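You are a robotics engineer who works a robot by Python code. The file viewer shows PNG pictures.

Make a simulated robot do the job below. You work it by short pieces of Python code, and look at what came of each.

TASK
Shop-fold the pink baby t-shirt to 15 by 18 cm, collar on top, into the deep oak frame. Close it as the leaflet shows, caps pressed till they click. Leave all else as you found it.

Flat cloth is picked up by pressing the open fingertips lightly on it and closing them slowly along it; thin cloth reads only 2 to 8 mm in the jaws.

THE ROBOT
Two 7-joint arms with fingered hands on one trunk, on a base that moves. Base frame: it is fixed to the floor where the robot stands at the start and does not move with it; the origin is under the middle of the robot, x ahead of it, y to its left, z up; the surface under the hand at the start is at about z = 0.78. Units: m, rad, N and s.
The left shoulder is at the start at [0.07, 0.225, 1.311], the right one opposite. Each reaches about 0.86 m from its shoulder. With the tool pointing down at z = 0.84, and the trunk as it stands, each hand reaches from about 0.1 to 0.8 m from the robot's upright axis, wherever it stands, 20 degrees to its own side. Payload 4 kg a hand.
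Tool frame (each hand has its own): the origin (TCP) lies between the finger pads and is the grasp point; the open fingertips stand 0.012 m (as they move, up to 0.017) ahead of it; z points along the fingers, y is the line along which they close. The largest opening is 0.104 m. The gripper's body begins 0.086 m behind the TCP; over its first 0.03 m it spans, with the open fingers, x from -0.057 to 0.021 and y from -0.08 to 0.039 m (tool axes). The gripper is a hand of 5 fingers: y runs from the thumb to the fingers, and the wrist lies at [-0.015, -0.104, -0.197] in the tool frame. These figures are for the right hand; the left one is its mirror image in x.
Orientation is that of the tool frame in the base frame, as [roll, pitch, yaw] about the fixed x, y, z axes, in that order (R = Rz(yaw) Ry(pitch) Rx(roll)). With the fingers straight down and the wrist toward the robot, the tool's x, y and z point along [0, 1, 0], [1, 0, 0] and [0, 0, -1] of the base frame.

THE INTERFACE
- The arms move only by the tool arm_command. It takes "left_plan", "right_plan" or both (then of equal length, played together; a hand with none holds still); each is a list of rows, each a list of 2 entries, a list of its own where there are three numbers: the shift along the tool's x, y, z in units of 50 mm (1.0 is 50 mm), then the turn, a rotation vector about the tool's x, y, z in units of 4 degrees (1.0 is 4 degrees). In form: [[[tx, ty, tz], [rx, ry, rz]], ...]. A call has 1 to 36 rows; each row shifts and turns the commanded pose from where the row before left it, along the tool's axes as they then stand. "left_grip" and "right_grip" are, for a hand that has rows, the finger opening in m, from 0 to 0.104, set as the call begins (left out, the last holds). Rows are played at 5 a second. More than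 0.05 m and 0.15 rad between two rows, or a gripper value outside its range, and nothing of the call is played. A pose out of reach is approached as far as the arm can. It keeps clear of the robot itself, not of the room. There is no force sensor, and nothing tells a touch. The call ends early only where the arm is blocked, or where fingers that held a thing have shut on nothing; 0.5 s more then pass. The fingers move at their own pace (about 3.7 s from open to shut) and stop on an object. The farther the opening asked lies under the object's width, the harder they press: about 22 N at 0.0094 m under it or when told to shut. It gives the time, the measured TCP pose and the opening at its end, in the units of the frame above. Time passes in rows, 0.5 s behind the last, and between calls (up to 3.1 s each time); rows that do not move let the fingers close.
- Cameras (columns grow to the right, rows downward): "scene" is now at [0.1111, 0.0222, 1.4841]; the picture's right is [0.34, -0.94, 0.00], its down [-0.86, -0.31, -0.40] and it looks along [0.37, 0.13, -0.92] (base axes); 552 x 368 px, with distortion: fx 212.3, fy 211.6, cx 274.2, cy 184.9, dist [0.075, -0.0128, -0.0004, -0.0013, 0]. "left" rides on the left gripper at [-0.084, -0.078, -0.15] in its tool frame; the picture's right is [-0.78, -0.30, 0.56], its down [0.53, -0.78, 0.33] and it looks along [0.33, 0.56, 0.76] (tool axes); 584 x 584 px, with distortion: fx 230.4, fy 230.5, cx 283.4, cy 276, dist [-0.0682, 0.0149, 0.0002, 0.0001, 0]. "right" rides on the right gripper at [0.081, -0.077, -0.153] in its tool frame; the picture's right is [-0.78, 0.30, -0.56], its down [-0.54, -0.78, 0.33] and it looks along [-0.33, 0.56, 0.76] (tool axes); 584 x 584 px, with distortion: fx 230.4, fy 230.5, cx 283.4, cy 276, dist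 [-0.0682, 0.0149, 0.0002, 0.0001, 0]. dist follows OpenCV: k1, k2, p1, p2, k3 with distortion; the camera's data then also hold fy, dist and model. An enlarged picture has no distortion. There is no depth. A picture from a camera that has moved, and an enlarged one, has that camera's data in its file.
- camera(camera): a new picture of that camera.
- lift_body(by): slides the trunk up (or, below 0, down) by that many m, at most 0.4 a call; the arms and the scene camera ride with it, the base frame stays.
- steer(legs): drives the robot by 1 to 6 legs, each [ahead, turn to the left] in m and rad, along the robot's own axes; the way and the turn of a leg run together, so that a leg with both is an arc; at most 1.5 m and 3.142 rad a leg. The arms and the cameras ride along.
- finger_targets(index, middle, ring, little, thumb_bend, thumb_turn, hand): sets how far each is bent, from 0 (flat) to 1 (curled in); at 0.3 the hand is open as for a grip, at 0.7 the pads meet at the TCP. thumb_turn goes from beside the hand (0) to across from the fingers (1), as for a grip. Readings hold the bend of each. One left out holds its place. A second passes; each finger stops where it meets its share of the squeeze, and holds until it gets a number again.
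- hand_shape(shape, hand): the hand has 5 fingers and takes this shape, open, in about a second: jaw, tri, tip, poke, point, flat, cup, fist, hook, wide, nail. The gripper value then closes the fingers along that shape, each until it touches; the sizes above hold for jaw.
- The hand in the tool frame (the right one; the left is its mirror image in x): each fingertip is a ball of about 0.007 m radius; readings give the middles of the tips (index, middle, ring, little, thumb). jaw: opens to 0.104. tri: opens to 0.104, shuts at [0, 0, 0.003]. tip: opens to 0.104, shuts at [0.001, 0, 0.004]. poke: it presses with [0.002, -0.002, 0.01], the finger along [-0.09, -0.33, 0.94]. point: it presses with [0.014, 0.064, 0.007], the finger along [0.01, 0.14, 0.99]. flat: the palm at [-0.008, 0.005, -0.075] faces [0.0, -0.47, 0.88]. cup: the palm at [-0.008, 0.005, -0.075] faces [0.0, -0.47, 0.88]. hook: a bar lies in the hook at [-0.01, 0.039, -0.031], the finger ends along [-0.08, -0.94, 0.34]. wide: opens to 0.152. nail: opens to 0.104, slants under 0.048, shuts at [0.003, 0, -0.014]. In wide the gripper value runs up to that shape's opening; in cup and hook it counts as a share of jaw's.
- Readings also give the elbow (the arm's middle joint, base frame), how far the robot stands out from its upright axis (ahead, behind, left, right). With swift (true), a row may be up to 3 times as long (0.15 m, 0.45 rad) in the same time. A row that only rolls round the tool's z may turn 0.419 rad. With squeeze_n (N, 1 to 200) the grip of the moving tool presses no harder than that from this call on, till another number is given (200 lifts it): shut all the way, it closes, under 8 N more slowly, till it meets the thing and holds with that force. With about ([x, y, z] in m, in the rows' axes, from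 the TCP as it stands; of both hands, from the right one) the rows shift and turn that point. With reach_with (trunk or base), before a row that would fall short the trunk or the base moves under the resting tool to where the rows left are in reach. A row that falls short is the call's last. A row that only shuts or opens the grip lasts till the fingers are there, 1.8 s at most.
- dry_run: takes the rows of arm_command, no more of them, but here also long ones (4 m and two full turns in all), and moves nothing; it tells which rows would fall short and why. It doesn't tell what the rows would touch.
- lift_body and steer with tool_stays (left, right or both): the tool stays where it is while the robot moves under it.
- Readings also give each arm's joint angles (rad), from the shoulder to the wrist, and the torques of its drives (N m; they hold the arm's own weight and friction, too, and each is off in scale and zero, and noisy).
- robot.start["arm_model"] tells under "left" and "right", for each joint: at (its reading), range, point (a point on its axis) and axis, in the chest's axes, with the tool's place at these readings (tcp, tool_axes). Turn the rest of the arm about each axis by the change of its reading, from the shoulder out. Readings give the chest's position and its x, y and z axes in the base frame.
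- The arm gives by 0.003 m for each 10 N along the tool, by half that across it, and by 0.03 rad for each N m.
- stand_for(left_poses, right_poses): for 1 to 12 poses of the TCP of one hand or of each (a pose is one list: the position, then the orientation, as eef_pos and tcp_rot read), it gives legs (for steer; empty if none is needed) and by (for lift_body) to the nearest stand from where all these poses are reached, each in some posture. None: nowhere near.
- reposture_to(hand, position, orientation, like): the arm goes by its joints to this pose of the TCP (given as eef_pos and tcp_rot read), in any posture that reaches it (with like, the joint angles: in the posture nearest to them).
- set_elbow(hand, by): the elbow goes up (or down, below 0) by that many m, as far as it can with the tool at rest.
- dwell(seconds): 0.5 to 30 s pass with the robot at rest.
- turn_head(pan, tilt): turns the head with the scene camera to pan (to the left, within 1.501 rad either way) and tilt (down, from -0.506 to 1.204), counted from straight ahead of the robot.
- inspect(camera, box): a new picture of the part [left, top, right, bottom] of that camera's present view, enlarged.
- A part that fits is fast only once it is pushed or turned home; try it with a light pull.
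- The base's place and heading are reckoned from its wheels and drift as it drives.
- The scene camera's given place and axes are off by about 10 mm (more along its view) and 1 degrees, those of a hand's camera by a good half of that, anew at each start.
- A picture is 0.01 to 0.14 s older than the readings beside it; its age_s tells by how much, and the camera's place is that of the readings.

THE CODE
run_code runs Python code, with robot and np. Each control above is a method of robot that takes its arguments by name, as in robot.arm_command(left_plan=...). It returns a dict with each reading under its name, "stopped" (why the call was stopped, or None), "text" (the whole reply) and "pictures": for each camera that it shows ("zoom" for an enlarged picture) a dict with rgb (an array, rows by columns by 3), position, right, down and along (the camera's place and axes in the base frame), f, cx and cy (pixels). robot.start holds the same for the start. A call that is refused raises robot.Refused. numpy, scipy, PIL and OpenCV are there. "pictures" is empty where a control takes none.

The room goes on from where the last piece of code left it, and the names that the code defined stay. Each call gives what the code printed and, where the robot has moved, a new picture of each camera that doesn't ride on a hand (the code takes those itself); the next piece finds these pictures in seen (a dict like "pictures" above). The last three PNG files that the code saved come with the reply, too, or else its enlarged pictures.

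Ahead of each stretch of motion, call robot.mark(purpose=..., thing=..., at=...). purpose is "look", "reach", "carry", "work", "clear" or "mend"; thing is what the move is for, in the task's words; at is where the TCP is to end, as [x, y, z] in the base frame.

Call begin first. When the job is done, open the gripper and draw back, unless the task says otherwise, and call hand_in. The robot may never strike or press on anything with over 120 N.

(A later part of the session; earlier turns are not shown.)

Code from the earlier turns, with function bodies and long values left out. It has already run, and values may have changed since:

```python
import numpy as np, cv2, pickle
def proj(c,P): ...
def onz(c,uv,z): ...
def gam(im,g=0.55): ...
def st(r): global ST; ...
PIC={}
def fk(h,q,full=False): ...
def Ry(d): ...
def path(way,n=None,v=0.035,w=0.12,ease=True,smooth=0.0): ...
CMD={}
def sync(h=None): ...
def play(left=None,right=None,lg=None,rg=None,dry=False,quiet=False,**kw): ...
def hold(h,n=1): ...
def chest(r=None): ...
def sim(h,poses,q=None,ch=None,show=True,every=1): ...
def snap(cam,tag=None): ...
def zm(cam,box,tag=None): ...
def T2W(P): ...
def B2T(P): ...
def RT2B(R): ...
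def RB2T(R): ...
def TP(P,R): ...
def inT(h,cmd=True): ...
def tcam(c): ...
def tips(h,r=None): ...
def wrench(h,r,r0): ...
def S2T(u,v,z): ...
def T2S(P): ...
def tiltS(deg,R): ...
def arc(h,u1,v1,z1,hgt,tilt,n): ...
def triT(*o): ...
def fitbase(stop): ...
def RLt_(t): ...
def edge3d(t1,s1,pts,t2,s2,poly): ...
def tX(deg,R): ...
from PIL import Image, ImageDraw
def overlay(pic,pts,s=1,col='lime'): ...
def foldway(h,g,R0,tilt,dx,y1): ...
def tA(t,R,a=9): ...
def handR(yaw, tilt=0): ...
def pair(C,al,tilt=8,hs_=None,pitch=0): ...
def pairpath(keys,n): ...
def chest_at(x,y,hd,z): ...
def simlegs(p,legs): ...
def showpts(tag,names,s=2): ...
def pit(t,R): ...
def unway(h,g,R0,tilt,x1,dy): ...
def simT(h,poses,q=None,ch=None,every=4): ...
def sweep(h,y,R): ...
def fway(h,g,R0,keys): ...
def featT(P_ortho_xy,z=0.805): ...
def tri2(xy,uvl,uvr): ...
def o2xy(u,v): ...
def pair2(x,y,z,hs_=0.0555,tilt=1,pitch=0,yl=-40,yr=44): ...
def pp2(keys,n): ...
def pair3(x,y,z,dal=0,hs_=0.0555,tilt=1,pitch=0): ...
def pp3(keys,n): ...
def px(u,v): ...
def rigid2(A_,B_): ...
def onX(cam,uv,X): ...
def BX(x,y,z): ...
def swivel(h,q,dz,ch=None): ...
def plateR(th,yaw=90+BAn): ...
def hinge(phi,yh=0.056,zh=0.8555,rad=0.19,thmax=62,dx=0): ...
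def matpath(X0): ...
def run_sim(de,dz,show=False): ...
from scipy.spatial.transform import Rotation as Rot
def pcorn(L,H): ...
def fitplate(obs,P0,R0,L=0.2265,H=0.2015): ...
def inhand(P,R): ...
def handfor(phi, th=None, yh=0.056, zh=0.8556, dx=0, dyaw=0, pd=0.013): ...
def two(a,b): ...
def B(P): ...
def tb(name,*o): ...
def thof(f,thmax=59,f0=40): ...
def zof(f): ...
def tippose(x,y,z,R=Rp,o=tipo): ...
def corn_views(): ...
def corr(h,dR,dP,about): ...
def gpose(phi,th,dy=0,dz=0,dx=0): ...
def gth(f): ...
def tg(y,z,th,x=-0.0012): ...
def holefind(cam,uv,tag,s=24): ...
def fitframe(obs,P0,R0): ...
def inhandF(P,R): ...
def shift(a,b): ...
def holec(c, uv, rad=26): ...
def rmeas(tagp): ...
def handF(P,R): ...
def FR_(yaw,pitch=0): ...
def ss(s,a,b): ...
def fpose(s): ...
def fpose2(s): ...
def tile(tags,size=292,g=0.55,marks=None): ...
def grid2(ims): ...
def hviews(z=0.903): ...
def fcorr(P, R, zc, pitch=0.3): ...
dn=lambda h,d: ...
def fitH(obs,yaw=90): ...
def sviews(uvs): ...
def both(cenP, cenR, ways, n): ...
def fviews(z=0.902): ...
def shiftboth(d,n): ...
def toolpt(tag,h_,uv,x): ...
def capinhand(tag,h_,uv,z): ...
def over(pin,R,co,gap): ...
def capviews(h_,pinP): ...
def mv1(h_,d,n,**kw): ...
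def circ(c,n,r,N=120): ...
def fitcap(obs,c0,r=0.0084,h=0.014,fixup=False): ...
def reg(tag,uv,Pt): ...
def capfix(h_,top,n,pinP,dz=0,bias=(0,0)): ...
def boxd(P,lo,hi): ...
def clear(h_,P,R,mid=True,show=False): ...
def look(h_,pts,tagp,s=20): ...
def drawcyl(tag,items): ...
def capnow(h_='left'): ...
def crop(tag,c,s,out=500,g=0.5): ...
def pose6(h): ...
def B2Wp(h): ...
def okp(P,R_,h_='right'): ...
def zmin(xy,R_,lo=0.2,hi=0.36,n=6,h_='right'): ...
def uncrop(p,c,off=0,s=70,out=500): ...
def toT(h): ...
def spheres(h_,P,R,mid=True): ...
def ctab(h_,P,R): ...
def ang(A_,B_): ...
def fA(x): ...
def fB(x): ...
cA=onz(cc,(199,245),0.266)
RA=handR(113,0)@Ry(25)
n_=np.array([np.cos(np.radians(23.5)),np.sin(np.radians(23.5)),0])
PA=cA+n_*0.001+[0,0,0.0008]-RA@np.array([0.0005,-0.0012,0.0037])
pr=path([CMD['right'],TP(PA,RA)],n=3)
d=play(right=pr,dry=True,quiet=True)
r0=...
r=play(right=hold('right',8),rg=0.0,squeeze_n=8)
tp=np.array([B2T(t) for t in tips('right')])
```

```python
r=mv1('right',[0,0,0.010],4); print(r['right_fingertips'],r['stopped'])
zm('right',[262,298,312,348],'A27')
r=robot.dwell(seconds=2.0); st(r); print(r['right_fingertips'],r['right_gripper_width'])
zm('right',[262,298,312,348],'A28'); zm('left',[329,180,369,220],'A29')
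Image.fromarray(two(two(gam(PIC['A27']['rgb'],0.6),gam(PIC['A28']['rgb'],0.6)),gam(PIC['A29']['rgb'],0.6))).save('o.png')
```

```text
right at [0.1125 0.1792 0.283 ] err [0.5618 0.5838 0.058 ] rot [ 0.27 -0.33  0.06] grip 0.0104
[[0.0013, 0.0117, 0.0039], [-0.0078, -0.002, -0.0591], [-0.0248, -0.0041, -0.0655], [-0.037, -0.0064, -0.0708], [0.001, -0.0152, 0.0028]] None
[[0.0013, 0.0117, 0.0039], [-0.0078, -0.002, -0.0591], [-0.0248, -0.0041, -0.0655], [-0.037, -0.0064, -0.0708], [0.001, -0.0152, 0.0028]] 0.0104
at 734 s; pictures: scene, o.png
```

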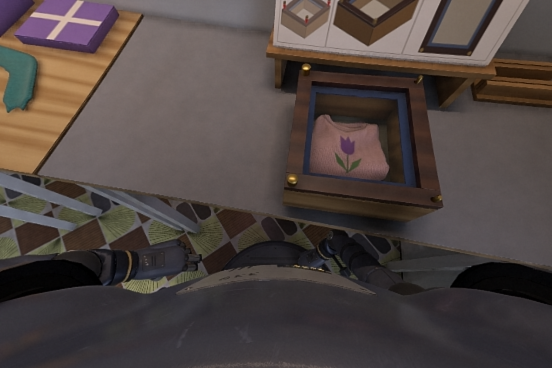

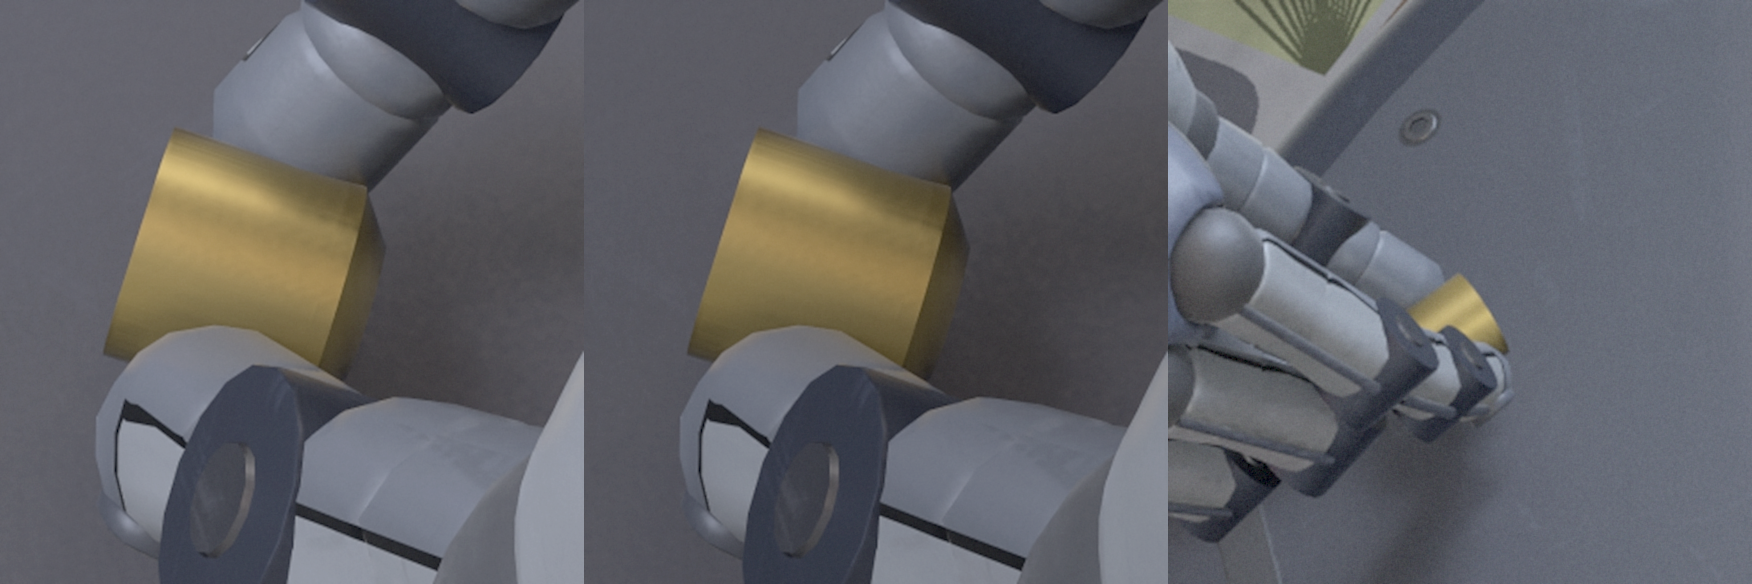

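```python
Pm,Rm=inT('right',False)
nA=Rm.T@np.array([np.cos(np.radians(24.5)),np.sin(np.radians(24.5)),0]); print('dome dir in tool',nA.round(3))
cc=tcam('A28'); tp=np.array([B2T(t) for t in tips('right')]); mid=tp[[0,4]].mean(0)
cA=onz(cc,(239,262),mid[2]-0.0005); coA=Rm.T@(cA-Pm); print('centre in tool',coA.round(4),'tips mid',(Rm.T@(mid-Pm)).round(4))
pinNR=np.array([0.2413,0.0717+0.003,0.889])
def upright(yaw,nt):
    R0=handR(yaw,0)@Ry(-65); v=R0@nt; ax=np.cross(v,[0,0,1.]); return Rot.from_rotvec(ax/np.linalg.norm(ax)*np.arcsin(np.linalg.norm(ax))).as_matrix()@R0
ch128=(chest()[0]+[0,0,0.24],chest()[1])
q1=[-0.654,0.234,-0.091,1.443,1.084,-0.843,-1.99]
for yaw in (90,110,125,140):
    RP=upright(yaw,nA); PP=pinNR+[0,0,0.0075+0.006]-RP@coA
    way=[TP(np.array([0.09,0.11,0.58]),handR(92,0)),TP(np.array([0.085,0.04,0.72]),handR(90,0)),TP(np.array([0.10,0.0,0.86]),handR(90,0)),TP(np.array([0.19,0.02,0.93]),handR(yaw-5,0)@Ry(-30)),TP(PP+[0,0,0.01],RP),TP(PP,RP)]
    pr=path(way,n=30,smooth=0.15); print('yaw',yaw,PP.round(3),min(ctab('right',*toT(h)) for h in pr).round(3),min(clear('right',*toT(h),mid=False) for h in pr).round(3))
    simT('right',pr,q=q1,ch=ch128,every=6)
```

```text
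dome dir in tool [-0.908  0.025 -0.418]
centre in tool [ 0.0022 -0.0006  0.0044] tips mid [ 0.0011 -0.0017  0.0034]
yaw 90 [0.238 0.075 0.906] 0.042 0.016
r 0 e0.000 [-0.68  0.25 -0.08  1.48  1.09 -0.86 -1.98] elb [-0.093 -0.047  1.017] wr [0.108 0.002 0.785]
r 6 e0.000 [-0.97  0.4   0.1   1.96  1.15 -0.99 -1.78] elb [-0.138 -0.106  1.092] wr [ 0.106 -0.052  0.908]
r 12 e0.000 [-1.13  0.24  0.48  2.3   1.24 -1.25 -1.82] elb [-0.186 -0.07   1.128] wr [ 0.105 -0.084  1.022]
r 18 e0.000 [-1.13  0.03  0.69  2.49  1.36 -1.28 -2.  ] elb [-0.207 -0.011  1.125] wr [ 0.093 -0.08   1.085]
r 24 e0.000 [-1.08 -0.21  0.63  2.47  1.5  -1.13 -2.52] elb [-0.209  0.071  1.111] wr [ 0.072 -0.051  1.058]
r 29 e0.000 [-1.01 -0.3   0.56  2.31  1.66 -1.11 -2.98] elb [-0.196  0.106  1.096] wr [ 0.065 -0.032  1.   ]
yaw 110 [0.238 0.074 0.906] 0.042 0.016
r 0 e0.000 [-0.68  0.25 -0.08  1.49  1.09 -0.86 -1.97] elb [-0.093 -0.047  1.017] wr [0.108 0.002 0.786]
r 6 e0.000 [-0.98  0.4   0.11  1.97  1.15 -0.99 -1.78] elb [-0.139 -0.108  1.094] wr [ 0.106 -0.054  0.911]
r 12 e0.000 [-1.13  0.29  0.47  2.3   1.27 -1.27 -1.84] elb [-0.179 -0.087  1.13 ] wr [ 0.113 -0.089  1.024]
r 18 e0.000 [-1.13  0.22  0.68  2.44  1.47 -1.34 -2.07] elb [-0.188 -0.068  1.129] wr [ 0.118 -0.099  1.084]
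r 24 e0.000 [-1.05  0.12  0.65  2.38  1.65 -1.26 -2.56] elb [-0.186 -0.034  1.102] wr [ 0.116 -0.095  1.059]
r 29 e0.000 [-0.95  0.02  0.57  2.23  1.76 -1.27 -2.95] elb [-0.176  0.001  1.075] wr [ 0.112 -0.085  1.   ]
yaw 125 [0.238 0.073 0.906] 0.042 0.016
r 0 e0.000 [-0.68  0.25 -0.08  1.49  1.09 -0.86 -1.97] elb [-0.093 -0.047  1.018] wr [0.108 0.002 0.786]
r 6 e0.000 [-1.    0.41  0.13  2.    1.16 -1.   -1.77] elb [-0.14  -0.111  1.1  ] wr [ 0.107 -0.057  0.92 ]
r 12 e0.000 [-1.13  0.32  0.5   2.31  1.31 -1.32 -1.86] elb [-0.174 -0.094  1.131] wr [ 0.12  -0.094  1.032]
r 18 e0.000 [-1.11  0.36  0.67  2.41  1.54 -1.4  -2.12] elb [-0.166 -0.108  1.131] wr [ 0.142 -0.109  1.087]
r 24 e0.000 [-0.99  0.32  0.64  2.32  1.72 -1.39 -2.59] elb [-0.151 -0.094  1.097] wr [ 0.157 -0.116  1.062]
r 29 e0.000 [-0.88  0.23  0.55  2.15  1.83 -1.41 -2.96] elb [-0.141 -0.061  1.064] wr [ 0.158 -0.113  1.   ]
yaw 140 [0.239 0.073 0.906] 0.042 0.017
r 0 e0.000 [-0.68  0.25 -0.08  1.49  1.09 -0.86 -1.97] elb [-0.094 -0.048  1.018] wr [0.108 0.001 0.787]
r 6 e0.000 [-1.02  0.43  0.15  2.03  1.17 -1.01 -1.76] elb [-0.142 -0.116  1.107] wr [ 0.107 -0.061  0.931]
r 12 e0.000 [-1.13  0.35  0.53  2.32  1.35 -1.36 -1.88] elb [-0.169 -0.105  1.134] wr [ 0.128 -0.099  1.042]
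r 18 e0.000 [-1.08  0.49  0.65  2.38  1.59 -1.47 -2.17] elb [-0.138 -0.141  1.131] wr [ 0.169 -0.113  1.088]
r 24 e0.000 [-0.93  0.51  0.6   2.25  1.78 -1.51 -2.63] elb [-0.108 -0.142  1.097] wr [ 0.2   -0.126  1.066]
r 29 e0.000 [-0.79  0.42  0.49  2.06  1.88 -1.55 -2.98] elb [-0.095 -0.111  1.056] wr [ 0.21  -0.128  1.   ]
at 734 s; pictures: none, as the robot has not moved
```

```python
def endq(yaw,chz):
    ch=(np.array([*chest()[0][:2],chz]),chest()[1])
    RP=upright(yaw,nA); PP=pinNR+[0,0,0.0075+0.006]-RP@coA
    way=[TP(np.array([0.09,0.11,chz-0.7]),handR(92,0)),TP(np.array([0.085,0.04,0.72]),handR(90,0)),TP(np.array([0.10,0.0,0.86]),handR(90,0)),TP(np.array([0.19,0.02,0.93]),handR(yaw-5,0)@Ry(-30)),TP(PP+[0,0,0.01],RP),TP(PP,RP)]
    return sim('right',path(way,n=30,smooth=0.15),q=q1,ch=ch,show=False)[-1],ch
for chz in (1.28,1.36):
  for yaw in (110,125,140,155):
    q,ch=endq(yaw,chz)
    for dz in (0,0.06,0.12):
        q2=swivel('right',q,dz,ch) if dz else q
        P_=fk('right',q2,True)[2]@ch[1].T+ch[0]
        print(chz,yaw,dz,q2.round(2),B2T(P_[3]).round(3))
```

```text
1.28 110 0 [-0.95  0.02  0.57  2.23  1.76 -1.27 -2.95] [-0.176  0.001  1.075]
1.28 110 0.06 [-1.02  0.13  0.5   2.23  1.83 -1.14 -2.98] [-0.179 -0.034  1.093]
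1.28 110 0.12 [-1.02  0.13  0.5   2.23  1.83 -1.14 -2.98] [-0.179 -0.034  1.093]
1.28 125 0 [-0.88  0.23  0.55  2.14  1.83 -1.4  -2.96] [-0.141 -0.062  1.064]
1.28 125 0.06 [-0.92  0.3   0.51  2.14  1.87 -1.33 -2.98] [-0.141 -0.082  1.077]
1.28 125 0.12 [-0.92  0.3   0.51  2.14  1.87 -1.33 -2.98] [-0.141 -0.082  1.077]
1.28 140 0 [-0.78  0.41  0.49  2.06  1.87 -1.55 -2.98] [-0.095 -0.109  1.056]
1.28 140 0.06 [-0.78  0.41  0.49  2.06  1.87 -1.55 -2.98] [-0.095 -0.109  1.056]
1.28 140 0.12 [-0.78  0.41  0.49  2.06  1.87 -1.55 -2.98] [-0.095 -0.109  1.056]
1.28 155 0 [-0.6   0.46  0.44  1.97  1.84 -1.82 -2.98] [-0.046 -0.115  1.029]
1.28 155 0.06 [-0.6   0.46  0.44  1.97  1.84 -1.82 -2.98] [-0.046 -0.115  1.029]
1.28 155 0.12 [-0.6   0.46  0.44  1.97  1.84 -1.82 -2.98] [-0.046 -0.115  1.029]
1.36 110 0 [-0.87 -0.05  0.49  2.    1.66 -1.32 -2.98] [-0.163  0.029  1.134]
1.36 110 0.06 [-0.87 -0.05  0.48  2.    1.66 -1.31 -2.98] [-0.164  0.027  1.135]
1.36 110 0.12 [-0.87 -0.05  0.48  2.    1.66 -1.31 -2.98] [-0.164  0.027  1.135]
1.36 125 0 [-0.75  0.04  0.52  1.92  1.65 -1.57 -2.98] [-0.13   0.003  1.108]
1.36 125 0.06 [-0.76  0.05  0.51  1.92  1.65 -1.57 -2.98] [-0.13   0.002  1.109]
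1.36 125 0.12 [-0.76  0.05  0.51  1.92  1.65 -1.57 -2.98] [-0.13   0.002  1.109]
1.36 140 0 [-0.66  0.18  0.45  1.84  1.67 -1.74 -2.98] [-0.094 -0.037  1.095]
1.36 140 0.06 [-0.67  0.19  0.45  1.84  1.67 -1.73 -2.98] [-0.094 -0.039  1.095]
1.36 140 0.12 [-0.67  0.19  0.45  1.84  1.67 -1.73 -2.98] [-0.094 -0.039  1.095]
1.36 155 0 [-0.44  0.26  0.46  1.82  1.57 -1.99 -2.98] [-0.025 -0.051  1.066]
1.36 155 0.06 [-0.46  0.3   0.43  1.82  1.6  -1.95 -2.98] [-0.027 -0.061  1.071]
1.36 155 0.12 [-0.46  0.3   0.43  1.82  1.6  -1.95 -2.98] [-0.027 -0.061  1.071]
at 734 s; pictures: none, as the robot has not moved
```

```python
for chz in (1.28,1.22,1.16):
  for yaw in (110,125,140,155,170):
    q,ch=endq(yaw,chz)
    for dz in (0,-0.04):
        q2=swivel('right',q,dz,ch) if dz else q
        p_,R_,P_,_=fk('right',q2,True); P_=P_@ch[1].T+ch[0]
        print(chz,yaw,dz,q2.round(2),B2T(P_[3]).round(3))
```

```text
1.28 110 0 [-0.95  0.02  0.57  2.23  1.76 -1.27 -2.95] [-0.176  0.001  1.075]
1.28 110 -0.04 [-0.78 -0.21  0.75  2.23  1.62 -1.57 -2.92] [-0.148  0.08   1.037]
1.28 125 0 [-0.88  0.23  0.55  2.14  1.83 -1.4  -2.96] [-0.141 -0.062  1.064]
1.28 125 -0.04 [-0.74  0.03  0.68  2.14  1.7  -1.66 -2.91] [-0.128  0.006  1.025]
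1.28 140 0 [-0.78  0.41  0.49  2.06  1.87 -1.55 -2.98] [-0.095 -0.109  1.056]
1.28 140 -0.04 [-0.66  0.22  0.6   2.06  1.75 -1.78 -2.93] [-0.09  -0.05   1.017]
1.28 155 0 [-0.6   0.46  0.44  1.97  1.84 -1.82 -2.98] [-0.046 -0.115  1.029]
1.28 155 -0.04 [-0.51  0.31  0.54  1.97  1.74 -1.99 -2.94] [-0.041 -0.069  1.001]
1.28 170 0 [-0.44  0.55  0.32  1.89  1.83 -1.99 -2.98] [ 0.007 -0.129  1.02 ]
1.28 170 -0.04 [-0.44  0.55  0.32  1.89  1.83 -1.99 -2.98] [ 0.007 -0.129  1.02 ]
1.22 110 0 [-0.78 -0.21  0.84  2.41  1.69 -1.62 -2.74] [-0.15   0.079  0.979]
1.22 110 -0.04 [-0.54 -0.38  1.04  2.41  1.6  -1.92 -2.71] [-0.092  0.142  0.946]
1.22 125 0 [-0.78  0.08  0.75  2.32  1.8  -1.64 -2.74] [-0.135 -0.013  0.977]
1.22 125 -0.04 [-0.59 -0.1   0.89  2.32  1.71 -1.92 -2.69] [-0.098  0.052  0.939]
1.22 140 0 [-0.74  0.33  0.65  2.22  1.9  -1.7  -2.78] [-0.098 -0.087  0.982]
1.22 140 -0.04 [-0.59  0.16  0.74  2.22  1.82 -1.92 -2.71] [-0.08  -0.03   0.943]
1.22 155 0 [-0.66  0.55  0.53  2.12  1.98 -1.77 -2.84] [-0.047 -0.141  0.991]
1.22 155 -0.04 [-0.54  0.37  0.6   2.12  1.9  -1.97 -2.75] [-0.041 -0.09   0.951]
1.22 170 0 [-0.53  0.73  0.35  2.03  2.04 -1.85 -2.91] [ 0.01  -0.176  1.002]
1.22 170 -0.04 [-0.46  0.6   0.41  2.03  1.98 -1.99 -2.84] [ 0.007 -0.145  0.972]
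1.16 110 0 [-1.13  0.2   0.74  2.49  2.   -1.15 -2.75] [-0.191 -0.062  1.01 ]
1.16 110 -0.04 [-1.    0.06  0.81  2.49  1.93 -1.33 -2.67] [-0.183 -0.018  0.971]
1.16 125 0 [-0.52 -0.06  1.    2.46  1.86 -1.96 -2.44] [-0.078  0.04   0.868]
1.16 125 -0.04 [-0.5  -0.08  1.02  2.46  1.86 -1.99 -2.43] [-0.072  0.046  0.865]
1.16 140 0 [-0.59  0.24  0.83  2.35  1.98 -1.89 -2.51] [-0.072 -0.056  0.889]
1.16 140 -0.04 [-0.51  0.17  0.87  2.35  1.96 -1.99 -2.46] [-0.056 -0.03   0.871]
1.16 155 0 [-0.49  0.41  0.7   2.25  2.06 -1.99 -2.54] [-0.026 -0.099  0.891]
1.16 155 -0.04 [-0.49  0.41  0.7   2.25  2.06 -1.99 -2.54] [-0.026 -0.099  0.891]
1.16 170 0 [-0.44  0.65  0.51  2.15  2.14 -1.99 -2.65] [ 0.018 -0.156  0.92 ]
1.16 170 -0.04 [-0.44  0.64  0.51  2.15  2.14 -1.99 -2.65] [ 0.018 -0.156  0.919]
at 734 s; pictures: none, as the robot has not moved
```

```python
chz=1.23; ch=(np.array([*chest()[0][:2],chz]),chest()[1]); up=chz-chest()[0][2]
p1=path([CMD['right'],TP(np.array([0.108,0.155,0.31]),handR(108,0)@Ry(18)),TP(np.array([0.088,0.08,0.40]),handR(94,0))],n=11,smooth=0.2)
qa=simT('right',p1,every=5)
RP=upright(138,nA); PP=pinNR+[0,0,0.0075+0.012]-RP@coA
way2=[TP(np.array([0.088,0.08,0.40+up]),handR(94,0)),TP(np.array([0.085,0.01,0.72]),handR(97,0)),TP(np.array([0.115,-0.03,0.83]),handR(105,0)@Ry(-22)),TP(np.array([0.195,0.02,0.905]),handR(130,0)@Ry(-55)),TP(PP+[-0.004,-0.005,0.004],RP),TP(PP,RP)]
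pr=path(way2,n=26,smooth=0.15)
print([round(float(ctab('right',*toT(h))),3) for h in pr]); print([round(float(clear('right',*toT(h),mid=False)),3) for h in pr])
qb=simT('right',pr,q=qa[-1],ch=ch,every=3)
```

```text
r 0 e0.000 [-0.09  0.15 -0.41  0.84  0.91 -1.17 -1.81] elb [0.071 0.02  0.712] wr [0.236 0.101 0.462]
r 5 e0.000 [-0.49  0.33 -0.26  1.43  0.98 -1.05 -1.75] elb [-0.036 -0.058  0.753] wr [0.171 0.033 0.54 ]
r 10 e0.000 [-0.79  0.4  -0.09  1.7   1.12 -0.87 -1.86] elb [-0.103 -0.096  0.811] wr [ 0.11  -0.023  0.597]
[0.041, 0.044, 0.047, 0.05, 0.051, 0.057, 0.057, 0.056, 0.059, 0.065, 0.07, 0.065, 0.063, 0.064, 0.066, 0.071, 0.076, 0.082, 0.09, 0.096, 0.102, 0.108, 0.114, 0.103, 0.095, 0.091]
[0.09, 0.089, 0.088, 0.085, 0.088, 0.09, 0.091, 0.091, 0.092, 0.091, 0.091, 0.09, 0.089, 0.088, 0.088, 0.088, 0.086, 0.076, 0.066, 0.056, 0.047, 0.039, 0.032, 0.027, 0.025, 0.022]
r 0 e0.000 [-0.81  0.41 -0.08  1.73  1.13 -0.88 -1.85] elb [-0.105 -0.101  1.007] wr [ 0.11  -0.027  0.796]
r 3 e0.000 [-0.96  0.51  0.03  1.93  1.19 -0.93 -1.8 ] elb [-0.117 -0.135  1.048] wr [ 0.111 -0.057  0.852]
r 6 e0.000 [-1.13  0.48  0.25  2.1   1.29 -1.01 -1.96] elb [-0.148 -0.136  1.089] wr [ 0.103 -0.087  0.912]
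r 9 e0.000 [-1.13  0.24  0.54  2.22  1.35 -1.33 -2.19] elb [-0.185 -0.072  1.078] wr [ 0.099 -0.112  0.961]
r 12 e0.000 [-1.13  0.19  0.7   2.28  1.5  -1.45 -2.36] elb [-0.192 -0.06   1.079] wr [ 0.099 -0.132  0.997]
r 15 e0.000 [-1.12  0.21  0.78  2.3   1.67 -1.51 -2.53] elb [-0.189 -0.065  1.078] wr [ 0.106 -0.146  1.019]
r 18 e0.000 [-1.06  0.25  0.8   2.29  1.8  -1.56 -2.66] elb [-0.174 -0.076  1.064] wr [ 0.125 -0.151  1.025]
r 21 e0.000 [-0.96  0.3   0.77  2.27  1.89 -1.6  -2.77] elb [-0.148 -0.09   1.041] wr [ 0.156 -0.15   1.023]
r 24 e0.000 [-0.81  0.36  0.65  2.23  1.93 -1.61 -2.81] elb [-0.11  -0.099  1.01 ] wr [ 0.199 -0.131  1.009]
r 25 e0.000 [-0.8   0.36  0.63  2.22  1.92 -1.6  -2.81] elb [-0.107 -0.099  1.007] wr [ 0.203 -0.127  1.006]
at 734 s; pictures: none, as the robot has not moved
```

```python
robot.mark(purpose='carry',thing='fetched cap to the near-right pin',at=[float(v) for v in T2W(PP)])
d=play(right=p1,dry=True,quiet=True)
if 'every row is in reach' in d['text']:
    r=play(right=p1); print(B2T(np.array(r['right_elbow'])),r['right_fingertips'][0],r['right_fingertips'][4])
    if r['right_gripper_width']>0.007 and not r['stopped']:
        r=robot.lift_body(by=float(round(chz-r['chest position'][2],3))); st(r); sync(); print(r['stopped'],inT('right')[0],r['chest position'],r['right_gripper_width'])
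        way2[0]=CMD['right']; pr=path(way2,n=26,smooth=0.15)
        d=play(right=pr,dry=True,quiet=True)
zm('right',[262,298,312,348],'A30');
```

```text
every row is in reach
right fingertips at the last pose, as now bent (base frame): [[0.094, 0.104, 0.396], [0.104, 0.092, 0.459], [0.121, 0.093, 0.465], [0.134, 0.093, 0.471], [0.099, 0.078, 0.397]]
right at [0.0961 0.0936 0.3995] err [-0.1876  0.8884 -0.5   ] rot [-0.18 -0.2  -0.15] grip 0.0106
[-0.1014 -0.098   0.812 ] [0.0013, 0.0117, 0.0039] [0.001, -0.0152, 0.0028]
None [0.0883 0.0811 0.5885] [-0.04, 0.2746, 1.2299] 0.011
every row is in reach
right fingertips at the last pose, as now bent (base frame): [[0.24, 0.106, 0.911], [0.219, 0.055, 0.945], [0.222, 0.055, 0.963], [0.224, 0.053, 0.977], [0.26, 0.09, 0.912]]
at 740 s; pictures: scene, 1545_zoom.png
```

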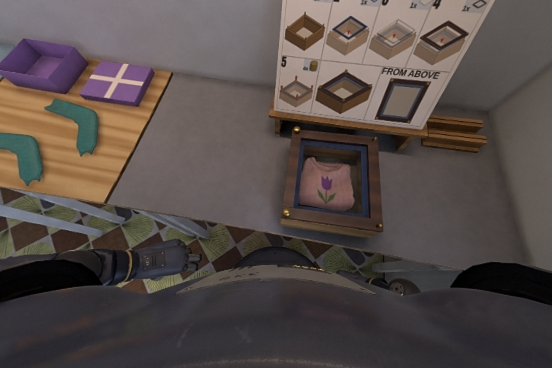

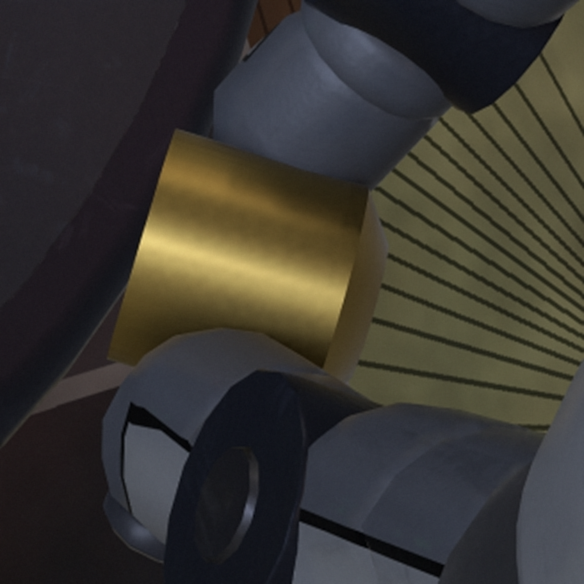

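```python
cs=tcam(snap('scene','S5')); u,v=proj(cs,pinNR); print(u,v)
SB=[int(u-12),int(v-10),int(u+12),int(v+6)]
zm('scene',SB,'N0')
r=play(right=pr); r0=r; print(r['stopped'],r['right_joint angles'],r['chest position'])
zm('scene',SB,'N1s'); zm('right',[236,280,326,370],'N1')
Image.fromarray(two(two(gam(PIC['N0']['rgb'],0.6),gam(PIC['N1s']['rgb'],0.6)),gam(PIC['N1']['rgb'],0.6))).save('o.png')
```

```text
379.69276811003385 224.64420095693302
right at [0.2469 0.0978 0.9131] err [-0.3112 -0.7371  0.7105] rot [0.24 0.12 0.08] grip 0.01
None [-0.756, 0.307, 0.66, 2.218, 1.897, -1.681, -2.784] [-0.0402, 0.2746, 1.2296]
at 745 s; pictures: scene, o.png
```

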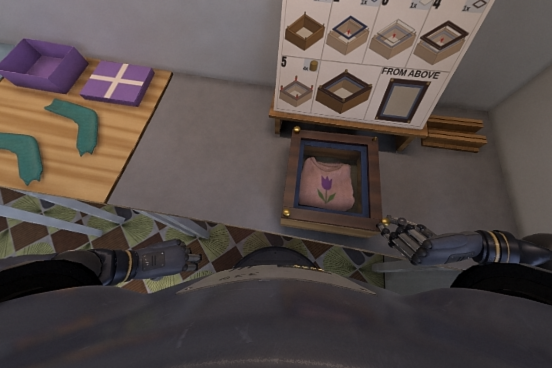

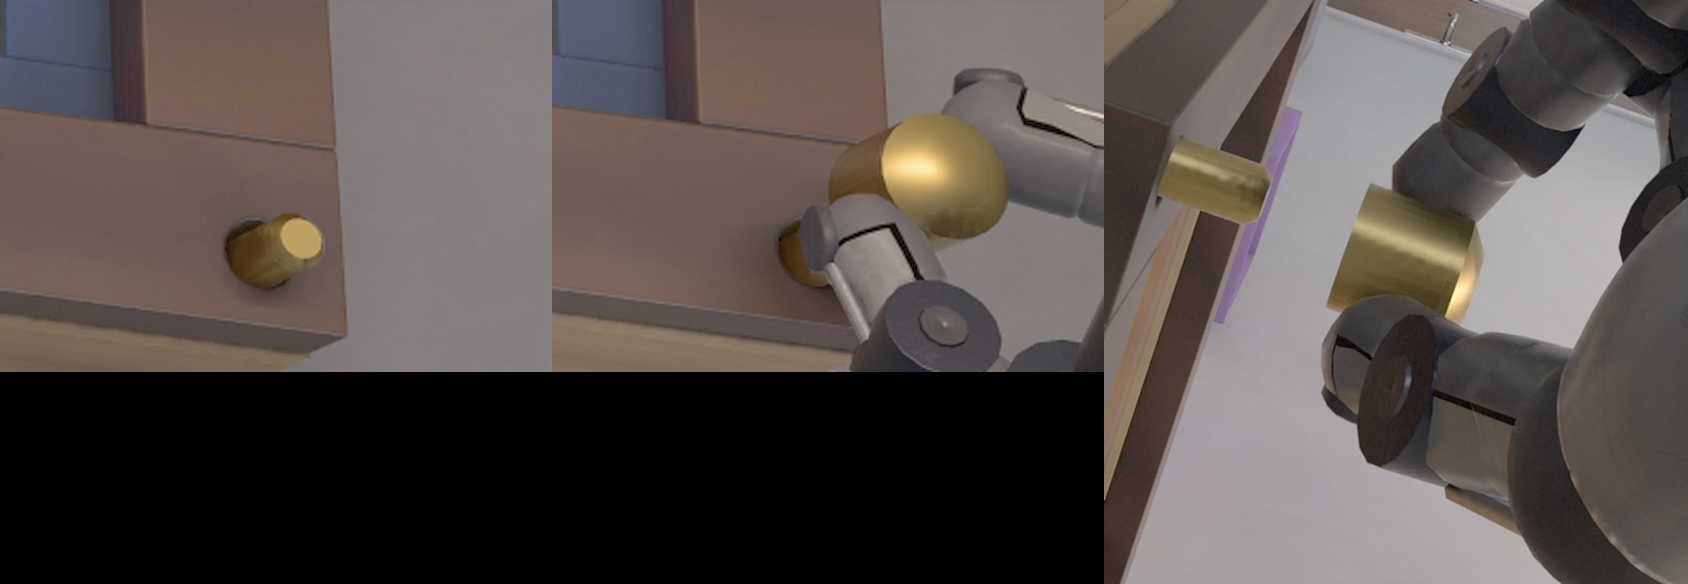

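```python
zm('right',[240,294,304,358],'N2'); zm('scene',[int(u-3),int(v-8),int(u+12),int(v+2)],'N2s')
im=two(gam(PIC['N2']['rgb'],0.6),gam(PIC['N2s']['rgb'],0.6))
Image.fromarray(im).save('o.png'); print(im.shape)
```

```text
(584, 1136, 3)
at 745 s; pictures: o.png
```

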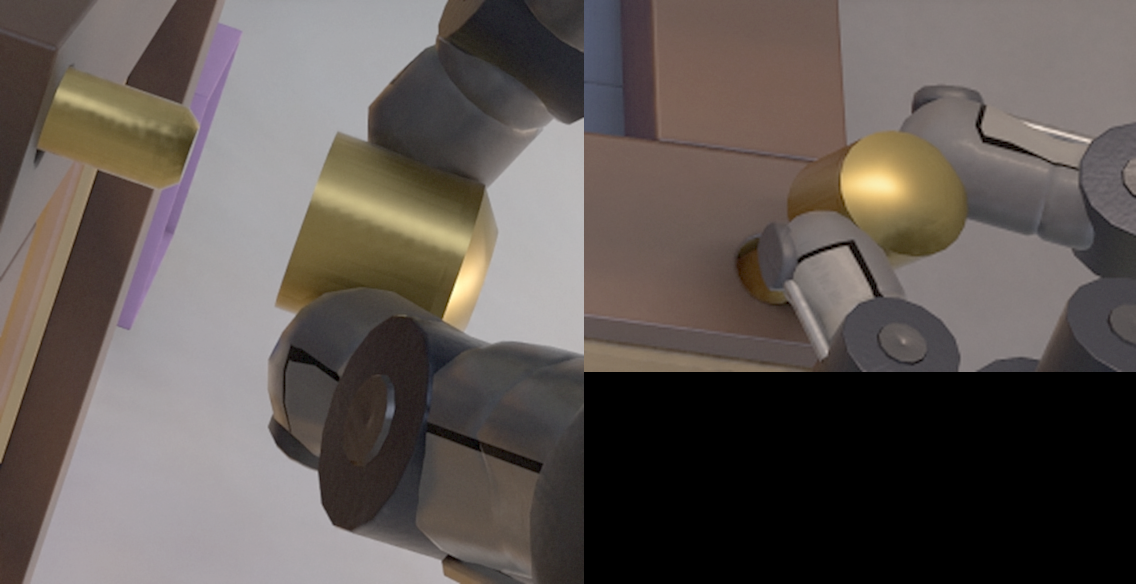

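```python
pinT,e=triT(('N2',1,(189,150)),('N1s',1,(303,241))); print(pinT,e)
# register the scene views on that point
reg('N2',(189,150),pinT); e_=reg('N1s',(303,241),pinT)
PIC['N2s']=dict(PIC['N2s']); PIC['N2s']['position']=np.array(PIC['N1s']['position'])
obs=[('N2','b',[(337,132),(306,220),(276,305)]),('N2','t',[(485,187),(470,245),(446,315)]),('N2s','t',[(256,185),(262,155),(280,137),(305,131),(300,240),(325,255),(355,250)]),('N2s','b',[(203,205),(210,178),(232,160)])]
ct,cn_=fitcap(obs,pinT+[0.003,-0.003,0.027],h=0.015)
Z=[0,0,1]
it=[(ct,cn_,0.0084,'red'),(ct-cn_*0.015,cn_,0.0084,'red'),(pinT,Z,0.003,'cyan'),(pinT-[0,0,0.013],Z,0.004,'cyan')]
Image.fromarray(two(drawcyl('N2',it),drawcyl('N2s',it))).save('o.png')
print(inT('right',False)[0],inT('right',False)[1].T@(ct-cn_*0.0075-inT('right',False)[0]))
```

```text
[0.2391 0.0735 0.8903] [0.0003, 0.0003]
reg N2 [ 0.3 -0.1  0.1]
reg N1s [-0.3  0.1 -0.1]
top [0.2419 0.0736 0.9175] bottom [0.2421 0.0742 0.9025] tilt [-0.6 -2.3] rms 2.18
[0.2385 0.0721 0.9131] [ 0.0012 -0.0015  0.0046]
at 745 s; pictures: o.png
```

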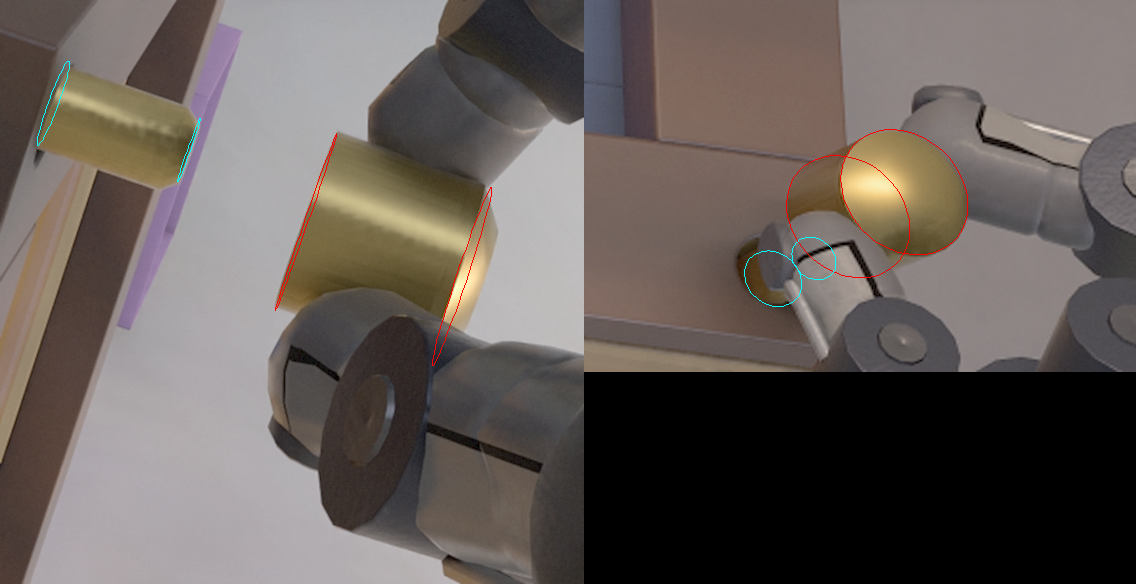

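```python
c0_=tcam('N0'); c2_=tcam('N2s'); print(c0_['f'],c2_['f'])
J=onz(c0_,(145,124),0.877); print(proj(c2_,J),'vs (75,138)')
Pt=onz(c0_,(301,241),pinT[2]); print(Pt,pinT,proj(c0_,Pt-[0,0,0.013]),proj(c2_,Pt),proj(c2_,pinT))
it=[(Pt,Z,0.003,'cyan'),(Pt-[0,0,0.013],Z,0.004,'cyan')]
Image.fromarray(drawcyl('N0',it)).resize((1104,744),Image.BICUBIC).save('o.png')
```

```text
3565.0 3565.0
[ 73.4675 138.6455] vs (75,138)
[0.2395 0.0735 0.8903] [0.2391 0.0735 0.8903] [260.3666 261.2953] [229.5831 255.5395] [229.9231 258.411 ]
at 745 s; pictures: o.png
```

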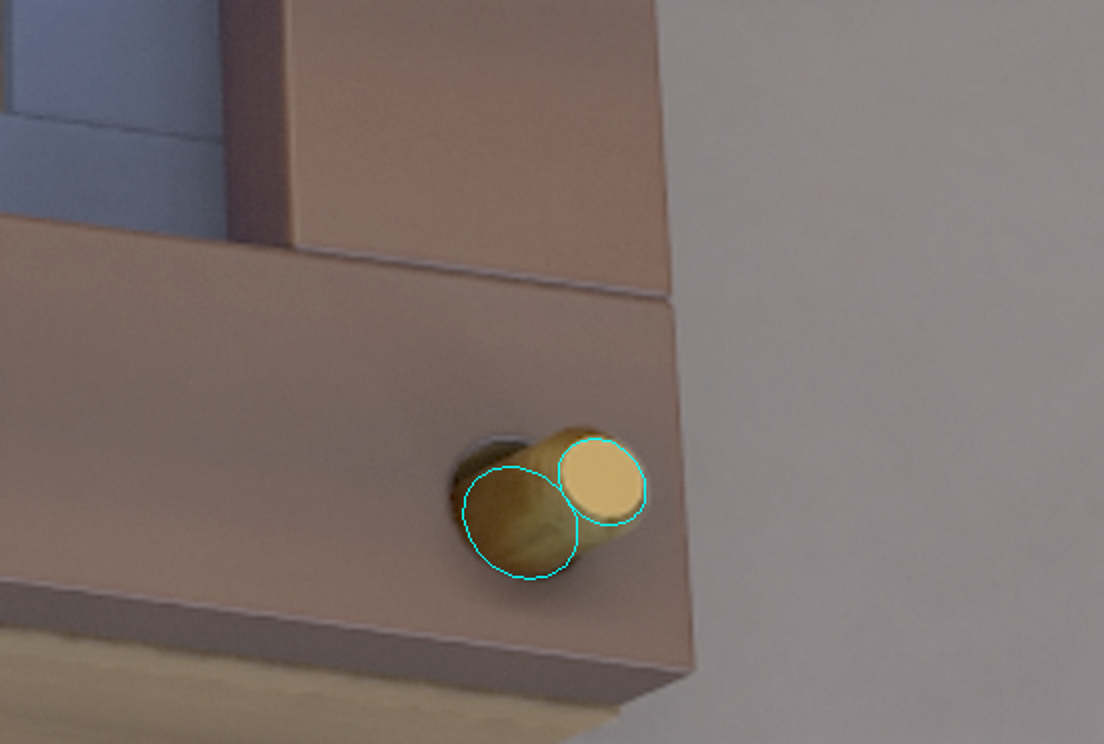

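```python
h=capfix('right',ct,cn_,pinT,dz=-0.009)
r=play(right=path([CMD['right'],h],n=5)); r0=r; print(r['right_joint angles'])
zm('right',[240,294,304,358],'N3'); zm('scene',[int(u-3),int(v-8),int(u+12),int(v+2)],'N3s')
Image.fromarray(two(gam(PIC['N3']['rgb'],0.6),gam(PIC['N3s']['rgb'],0.6))).save('o.png')
```

```text
shift [-0.0029 -0.0007 -0.009 ]
right at [0.2443 0.0971 0.9042] err [-0.1016 -0.8628  0.7269] rot [0.21 0.02 0.08] grip 0.01
[-0.766, 0.305, 0.649, 2.229, 1.852, -1.672, -2.786]
at 746 s; pictures: scene, o.png
```

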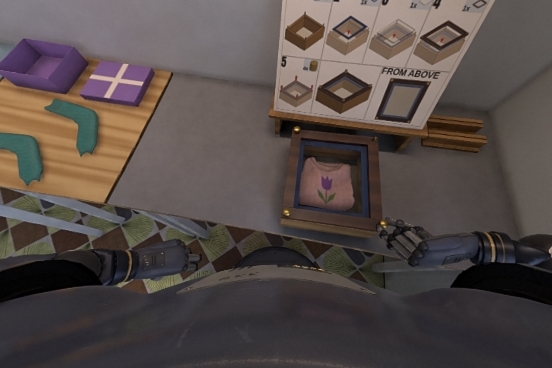

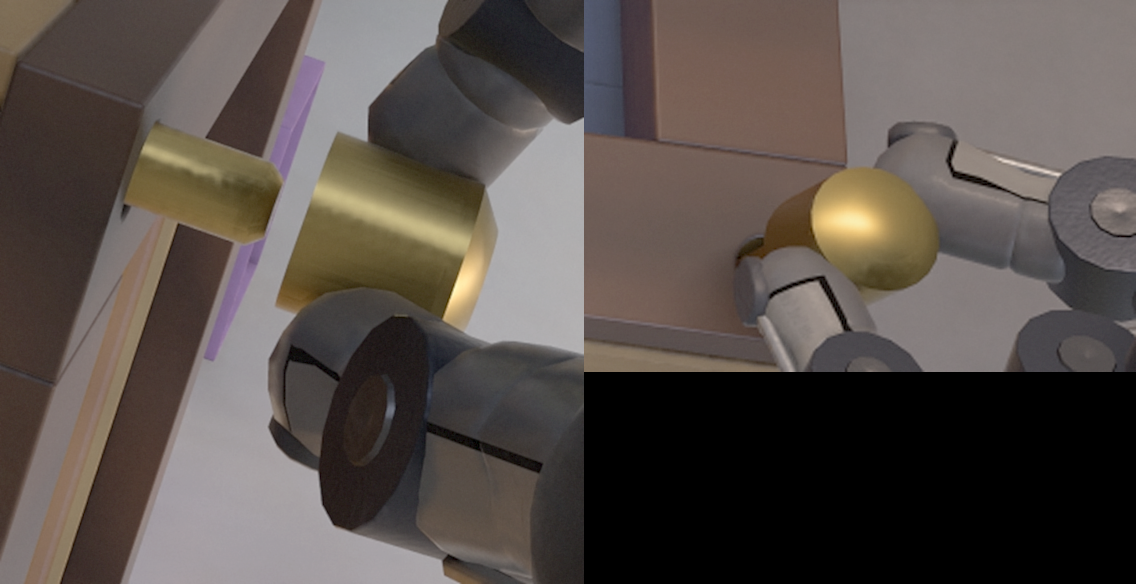

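```python
reg('N3',(274,206),pinT); PIC['N3s']=dict(PIC['N3s']); PIC['N3s']['position']=np.array(PIC['N3s']['position'])+(T2W(e_)-T2W(np.zeros(3)))
obs=[('N3','b',[(337,132),(306,220),(276,305)]),('N3','t',[(485,187),(470,245),(446,315)]),('N3s','t',[(228,220),(233,192),(251,173),(276,167),(271,277),(296,291),(326,286)]),('N3s','b',[(179,243),(186,215),(207,196)])]
ct,cn_=fitcap(obs,pinT+[0.0,0,0.018],h=0.015)
off=ct-cn_*0.015-pinT; print(off.round(4))
if np.hypot(*off[:2])<0.0012:
    robot.mark(purpose='work',thing='cap onto near-right pin',at=[float(v) for v in T2W(inT('right')[0]+np.array([0,0,-0.013]))])
    r=mv1('right',[-off[0]*0.7,-off[1]*0.7,-0.008],5); print(wrench('right',r,r0).round(1))
    zm('right',[240,294,304,358],'N4')
```

```text
reg N3 [ 0.4 -0.1  0.4]
top [0.2394 0.0731 0.9082] bottom [0.2394 0.0734 0.8932] tilt [-0.1 -1.4] rms 1.75
[ 0.0003 -0.      0.0029]
right at [0.2441 0.0974 0.896 ] err [-0.1023 -0.5752  0.5269] rot [ 0.25 -0.02  0.08] grip 0.0106
[-1.3 -1.4  0.8]
at 748 s; pictures: scene, 1560_zoom.png
```

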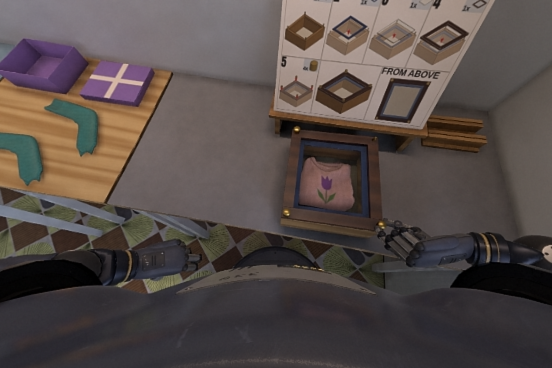

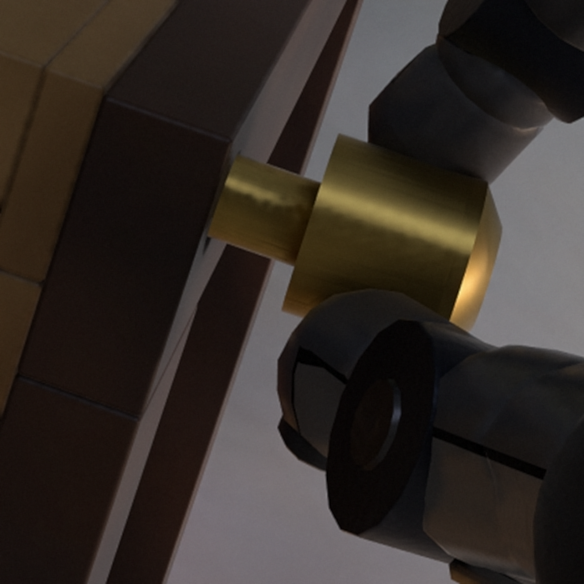

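```python
r=mv1('right',[0,0,-0.0055],3); print(wrench('right',r,r0).round(1))
zm('right',[240,294,304,358],'N5')
F=wrench('right',r,r0)
if np.linalg.norm(F)<6:
    robot.mark(purpose='clear',thing='near-right cap',at=[float(v) for v in T2W(inT('right')[0])])
    r=play(right=hold('right',3),rg=0.03)
    zm('right',[240,294,304,358],'N6')
Image.fromarray(two(gam(PIC['N5']['rgb'],0.5),gam(PIC['N6']['rgb'],0.5))).save('o.png')
```

```text
right at [0.2443 0.0974 0.8912] err [ 0.0977 -0.5752  1.2269] rot [0.21 0.02 0.08] grip 0.0106
[-1.5 -2.   0.8]
right at [0.2442 0.0975 0.8914] err [-0.0023 -0.4752  1.4269] rot [0.21 0.02 0.08] grip 0.0284
at 751 s; pictures: scene, o.png
```

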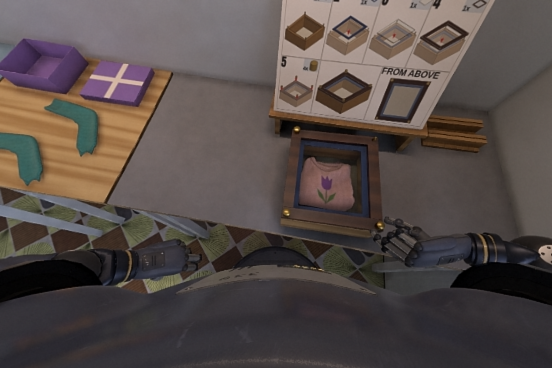

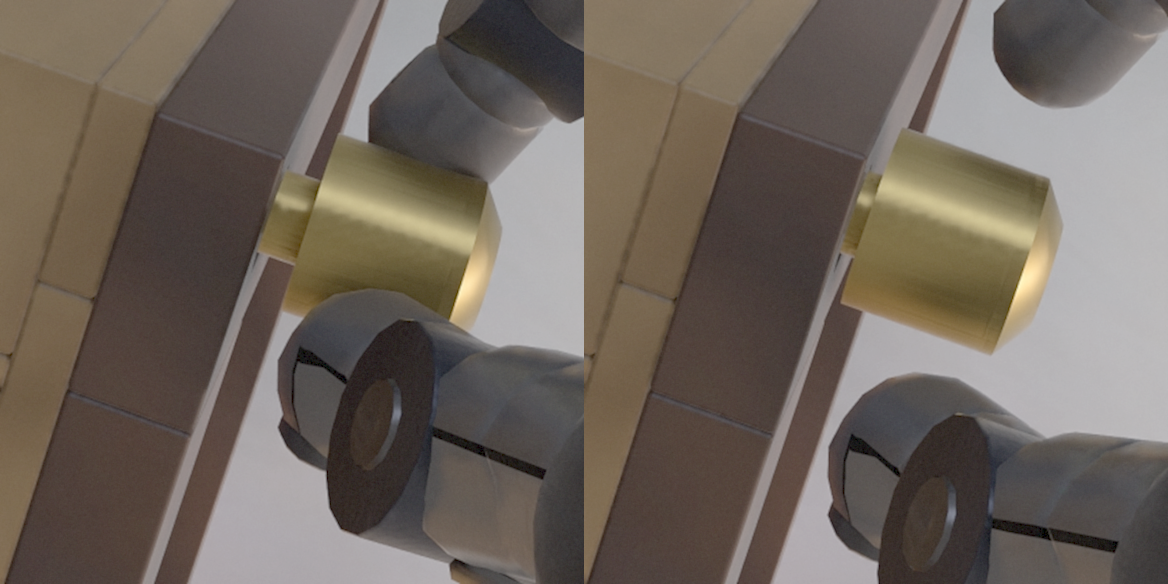

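```python
cc=tcam(snap('right','R5'))
ims=[]
for nm,P_ in (('NL',[0.2327,0.2947,0.884]),('FL',[0.479,0.3037,0.884]),('FR',[0.4897,0.0818,0.884])):
    uu,vv=proj(cc,np.array(P_)); print(nm,uu,vv)
    if 15<uu<569 and 15<vv<569:
        zm('right',[int(uu-15),int(vv-15),int(uu+15),int(vv+15)],'G'+nm); ims.append(gam(PIC['G'+nm]['rgb'],0.6))
im=gam(PIC['R5']['rgb'],0.6)
for i_ in ims: im=two(im,i_)
Image.fromarray(im).save('o.png')
```

```text
NL 292.38389938759116 277.234210115583
FL 252.53615540545854 392.06768158075124
FR 206.4422344886015 523.6888369692751
at 751 s; pictures: none, as the robot has not moved
```

```python
Image.fromarray(two(gam(PIC['R5']['rgb'],0.6),gam(PIC['GNL']['rgb'],0.6))).save('g1.png')
Image.fromarray(two(gam(PIC['GFL']['rgb'],0.6),gam(PIC['GFR']['rgb'],0.6))).save('g2.png')
```

```text
at 751 s; pictures: g1.png, g2.png
```

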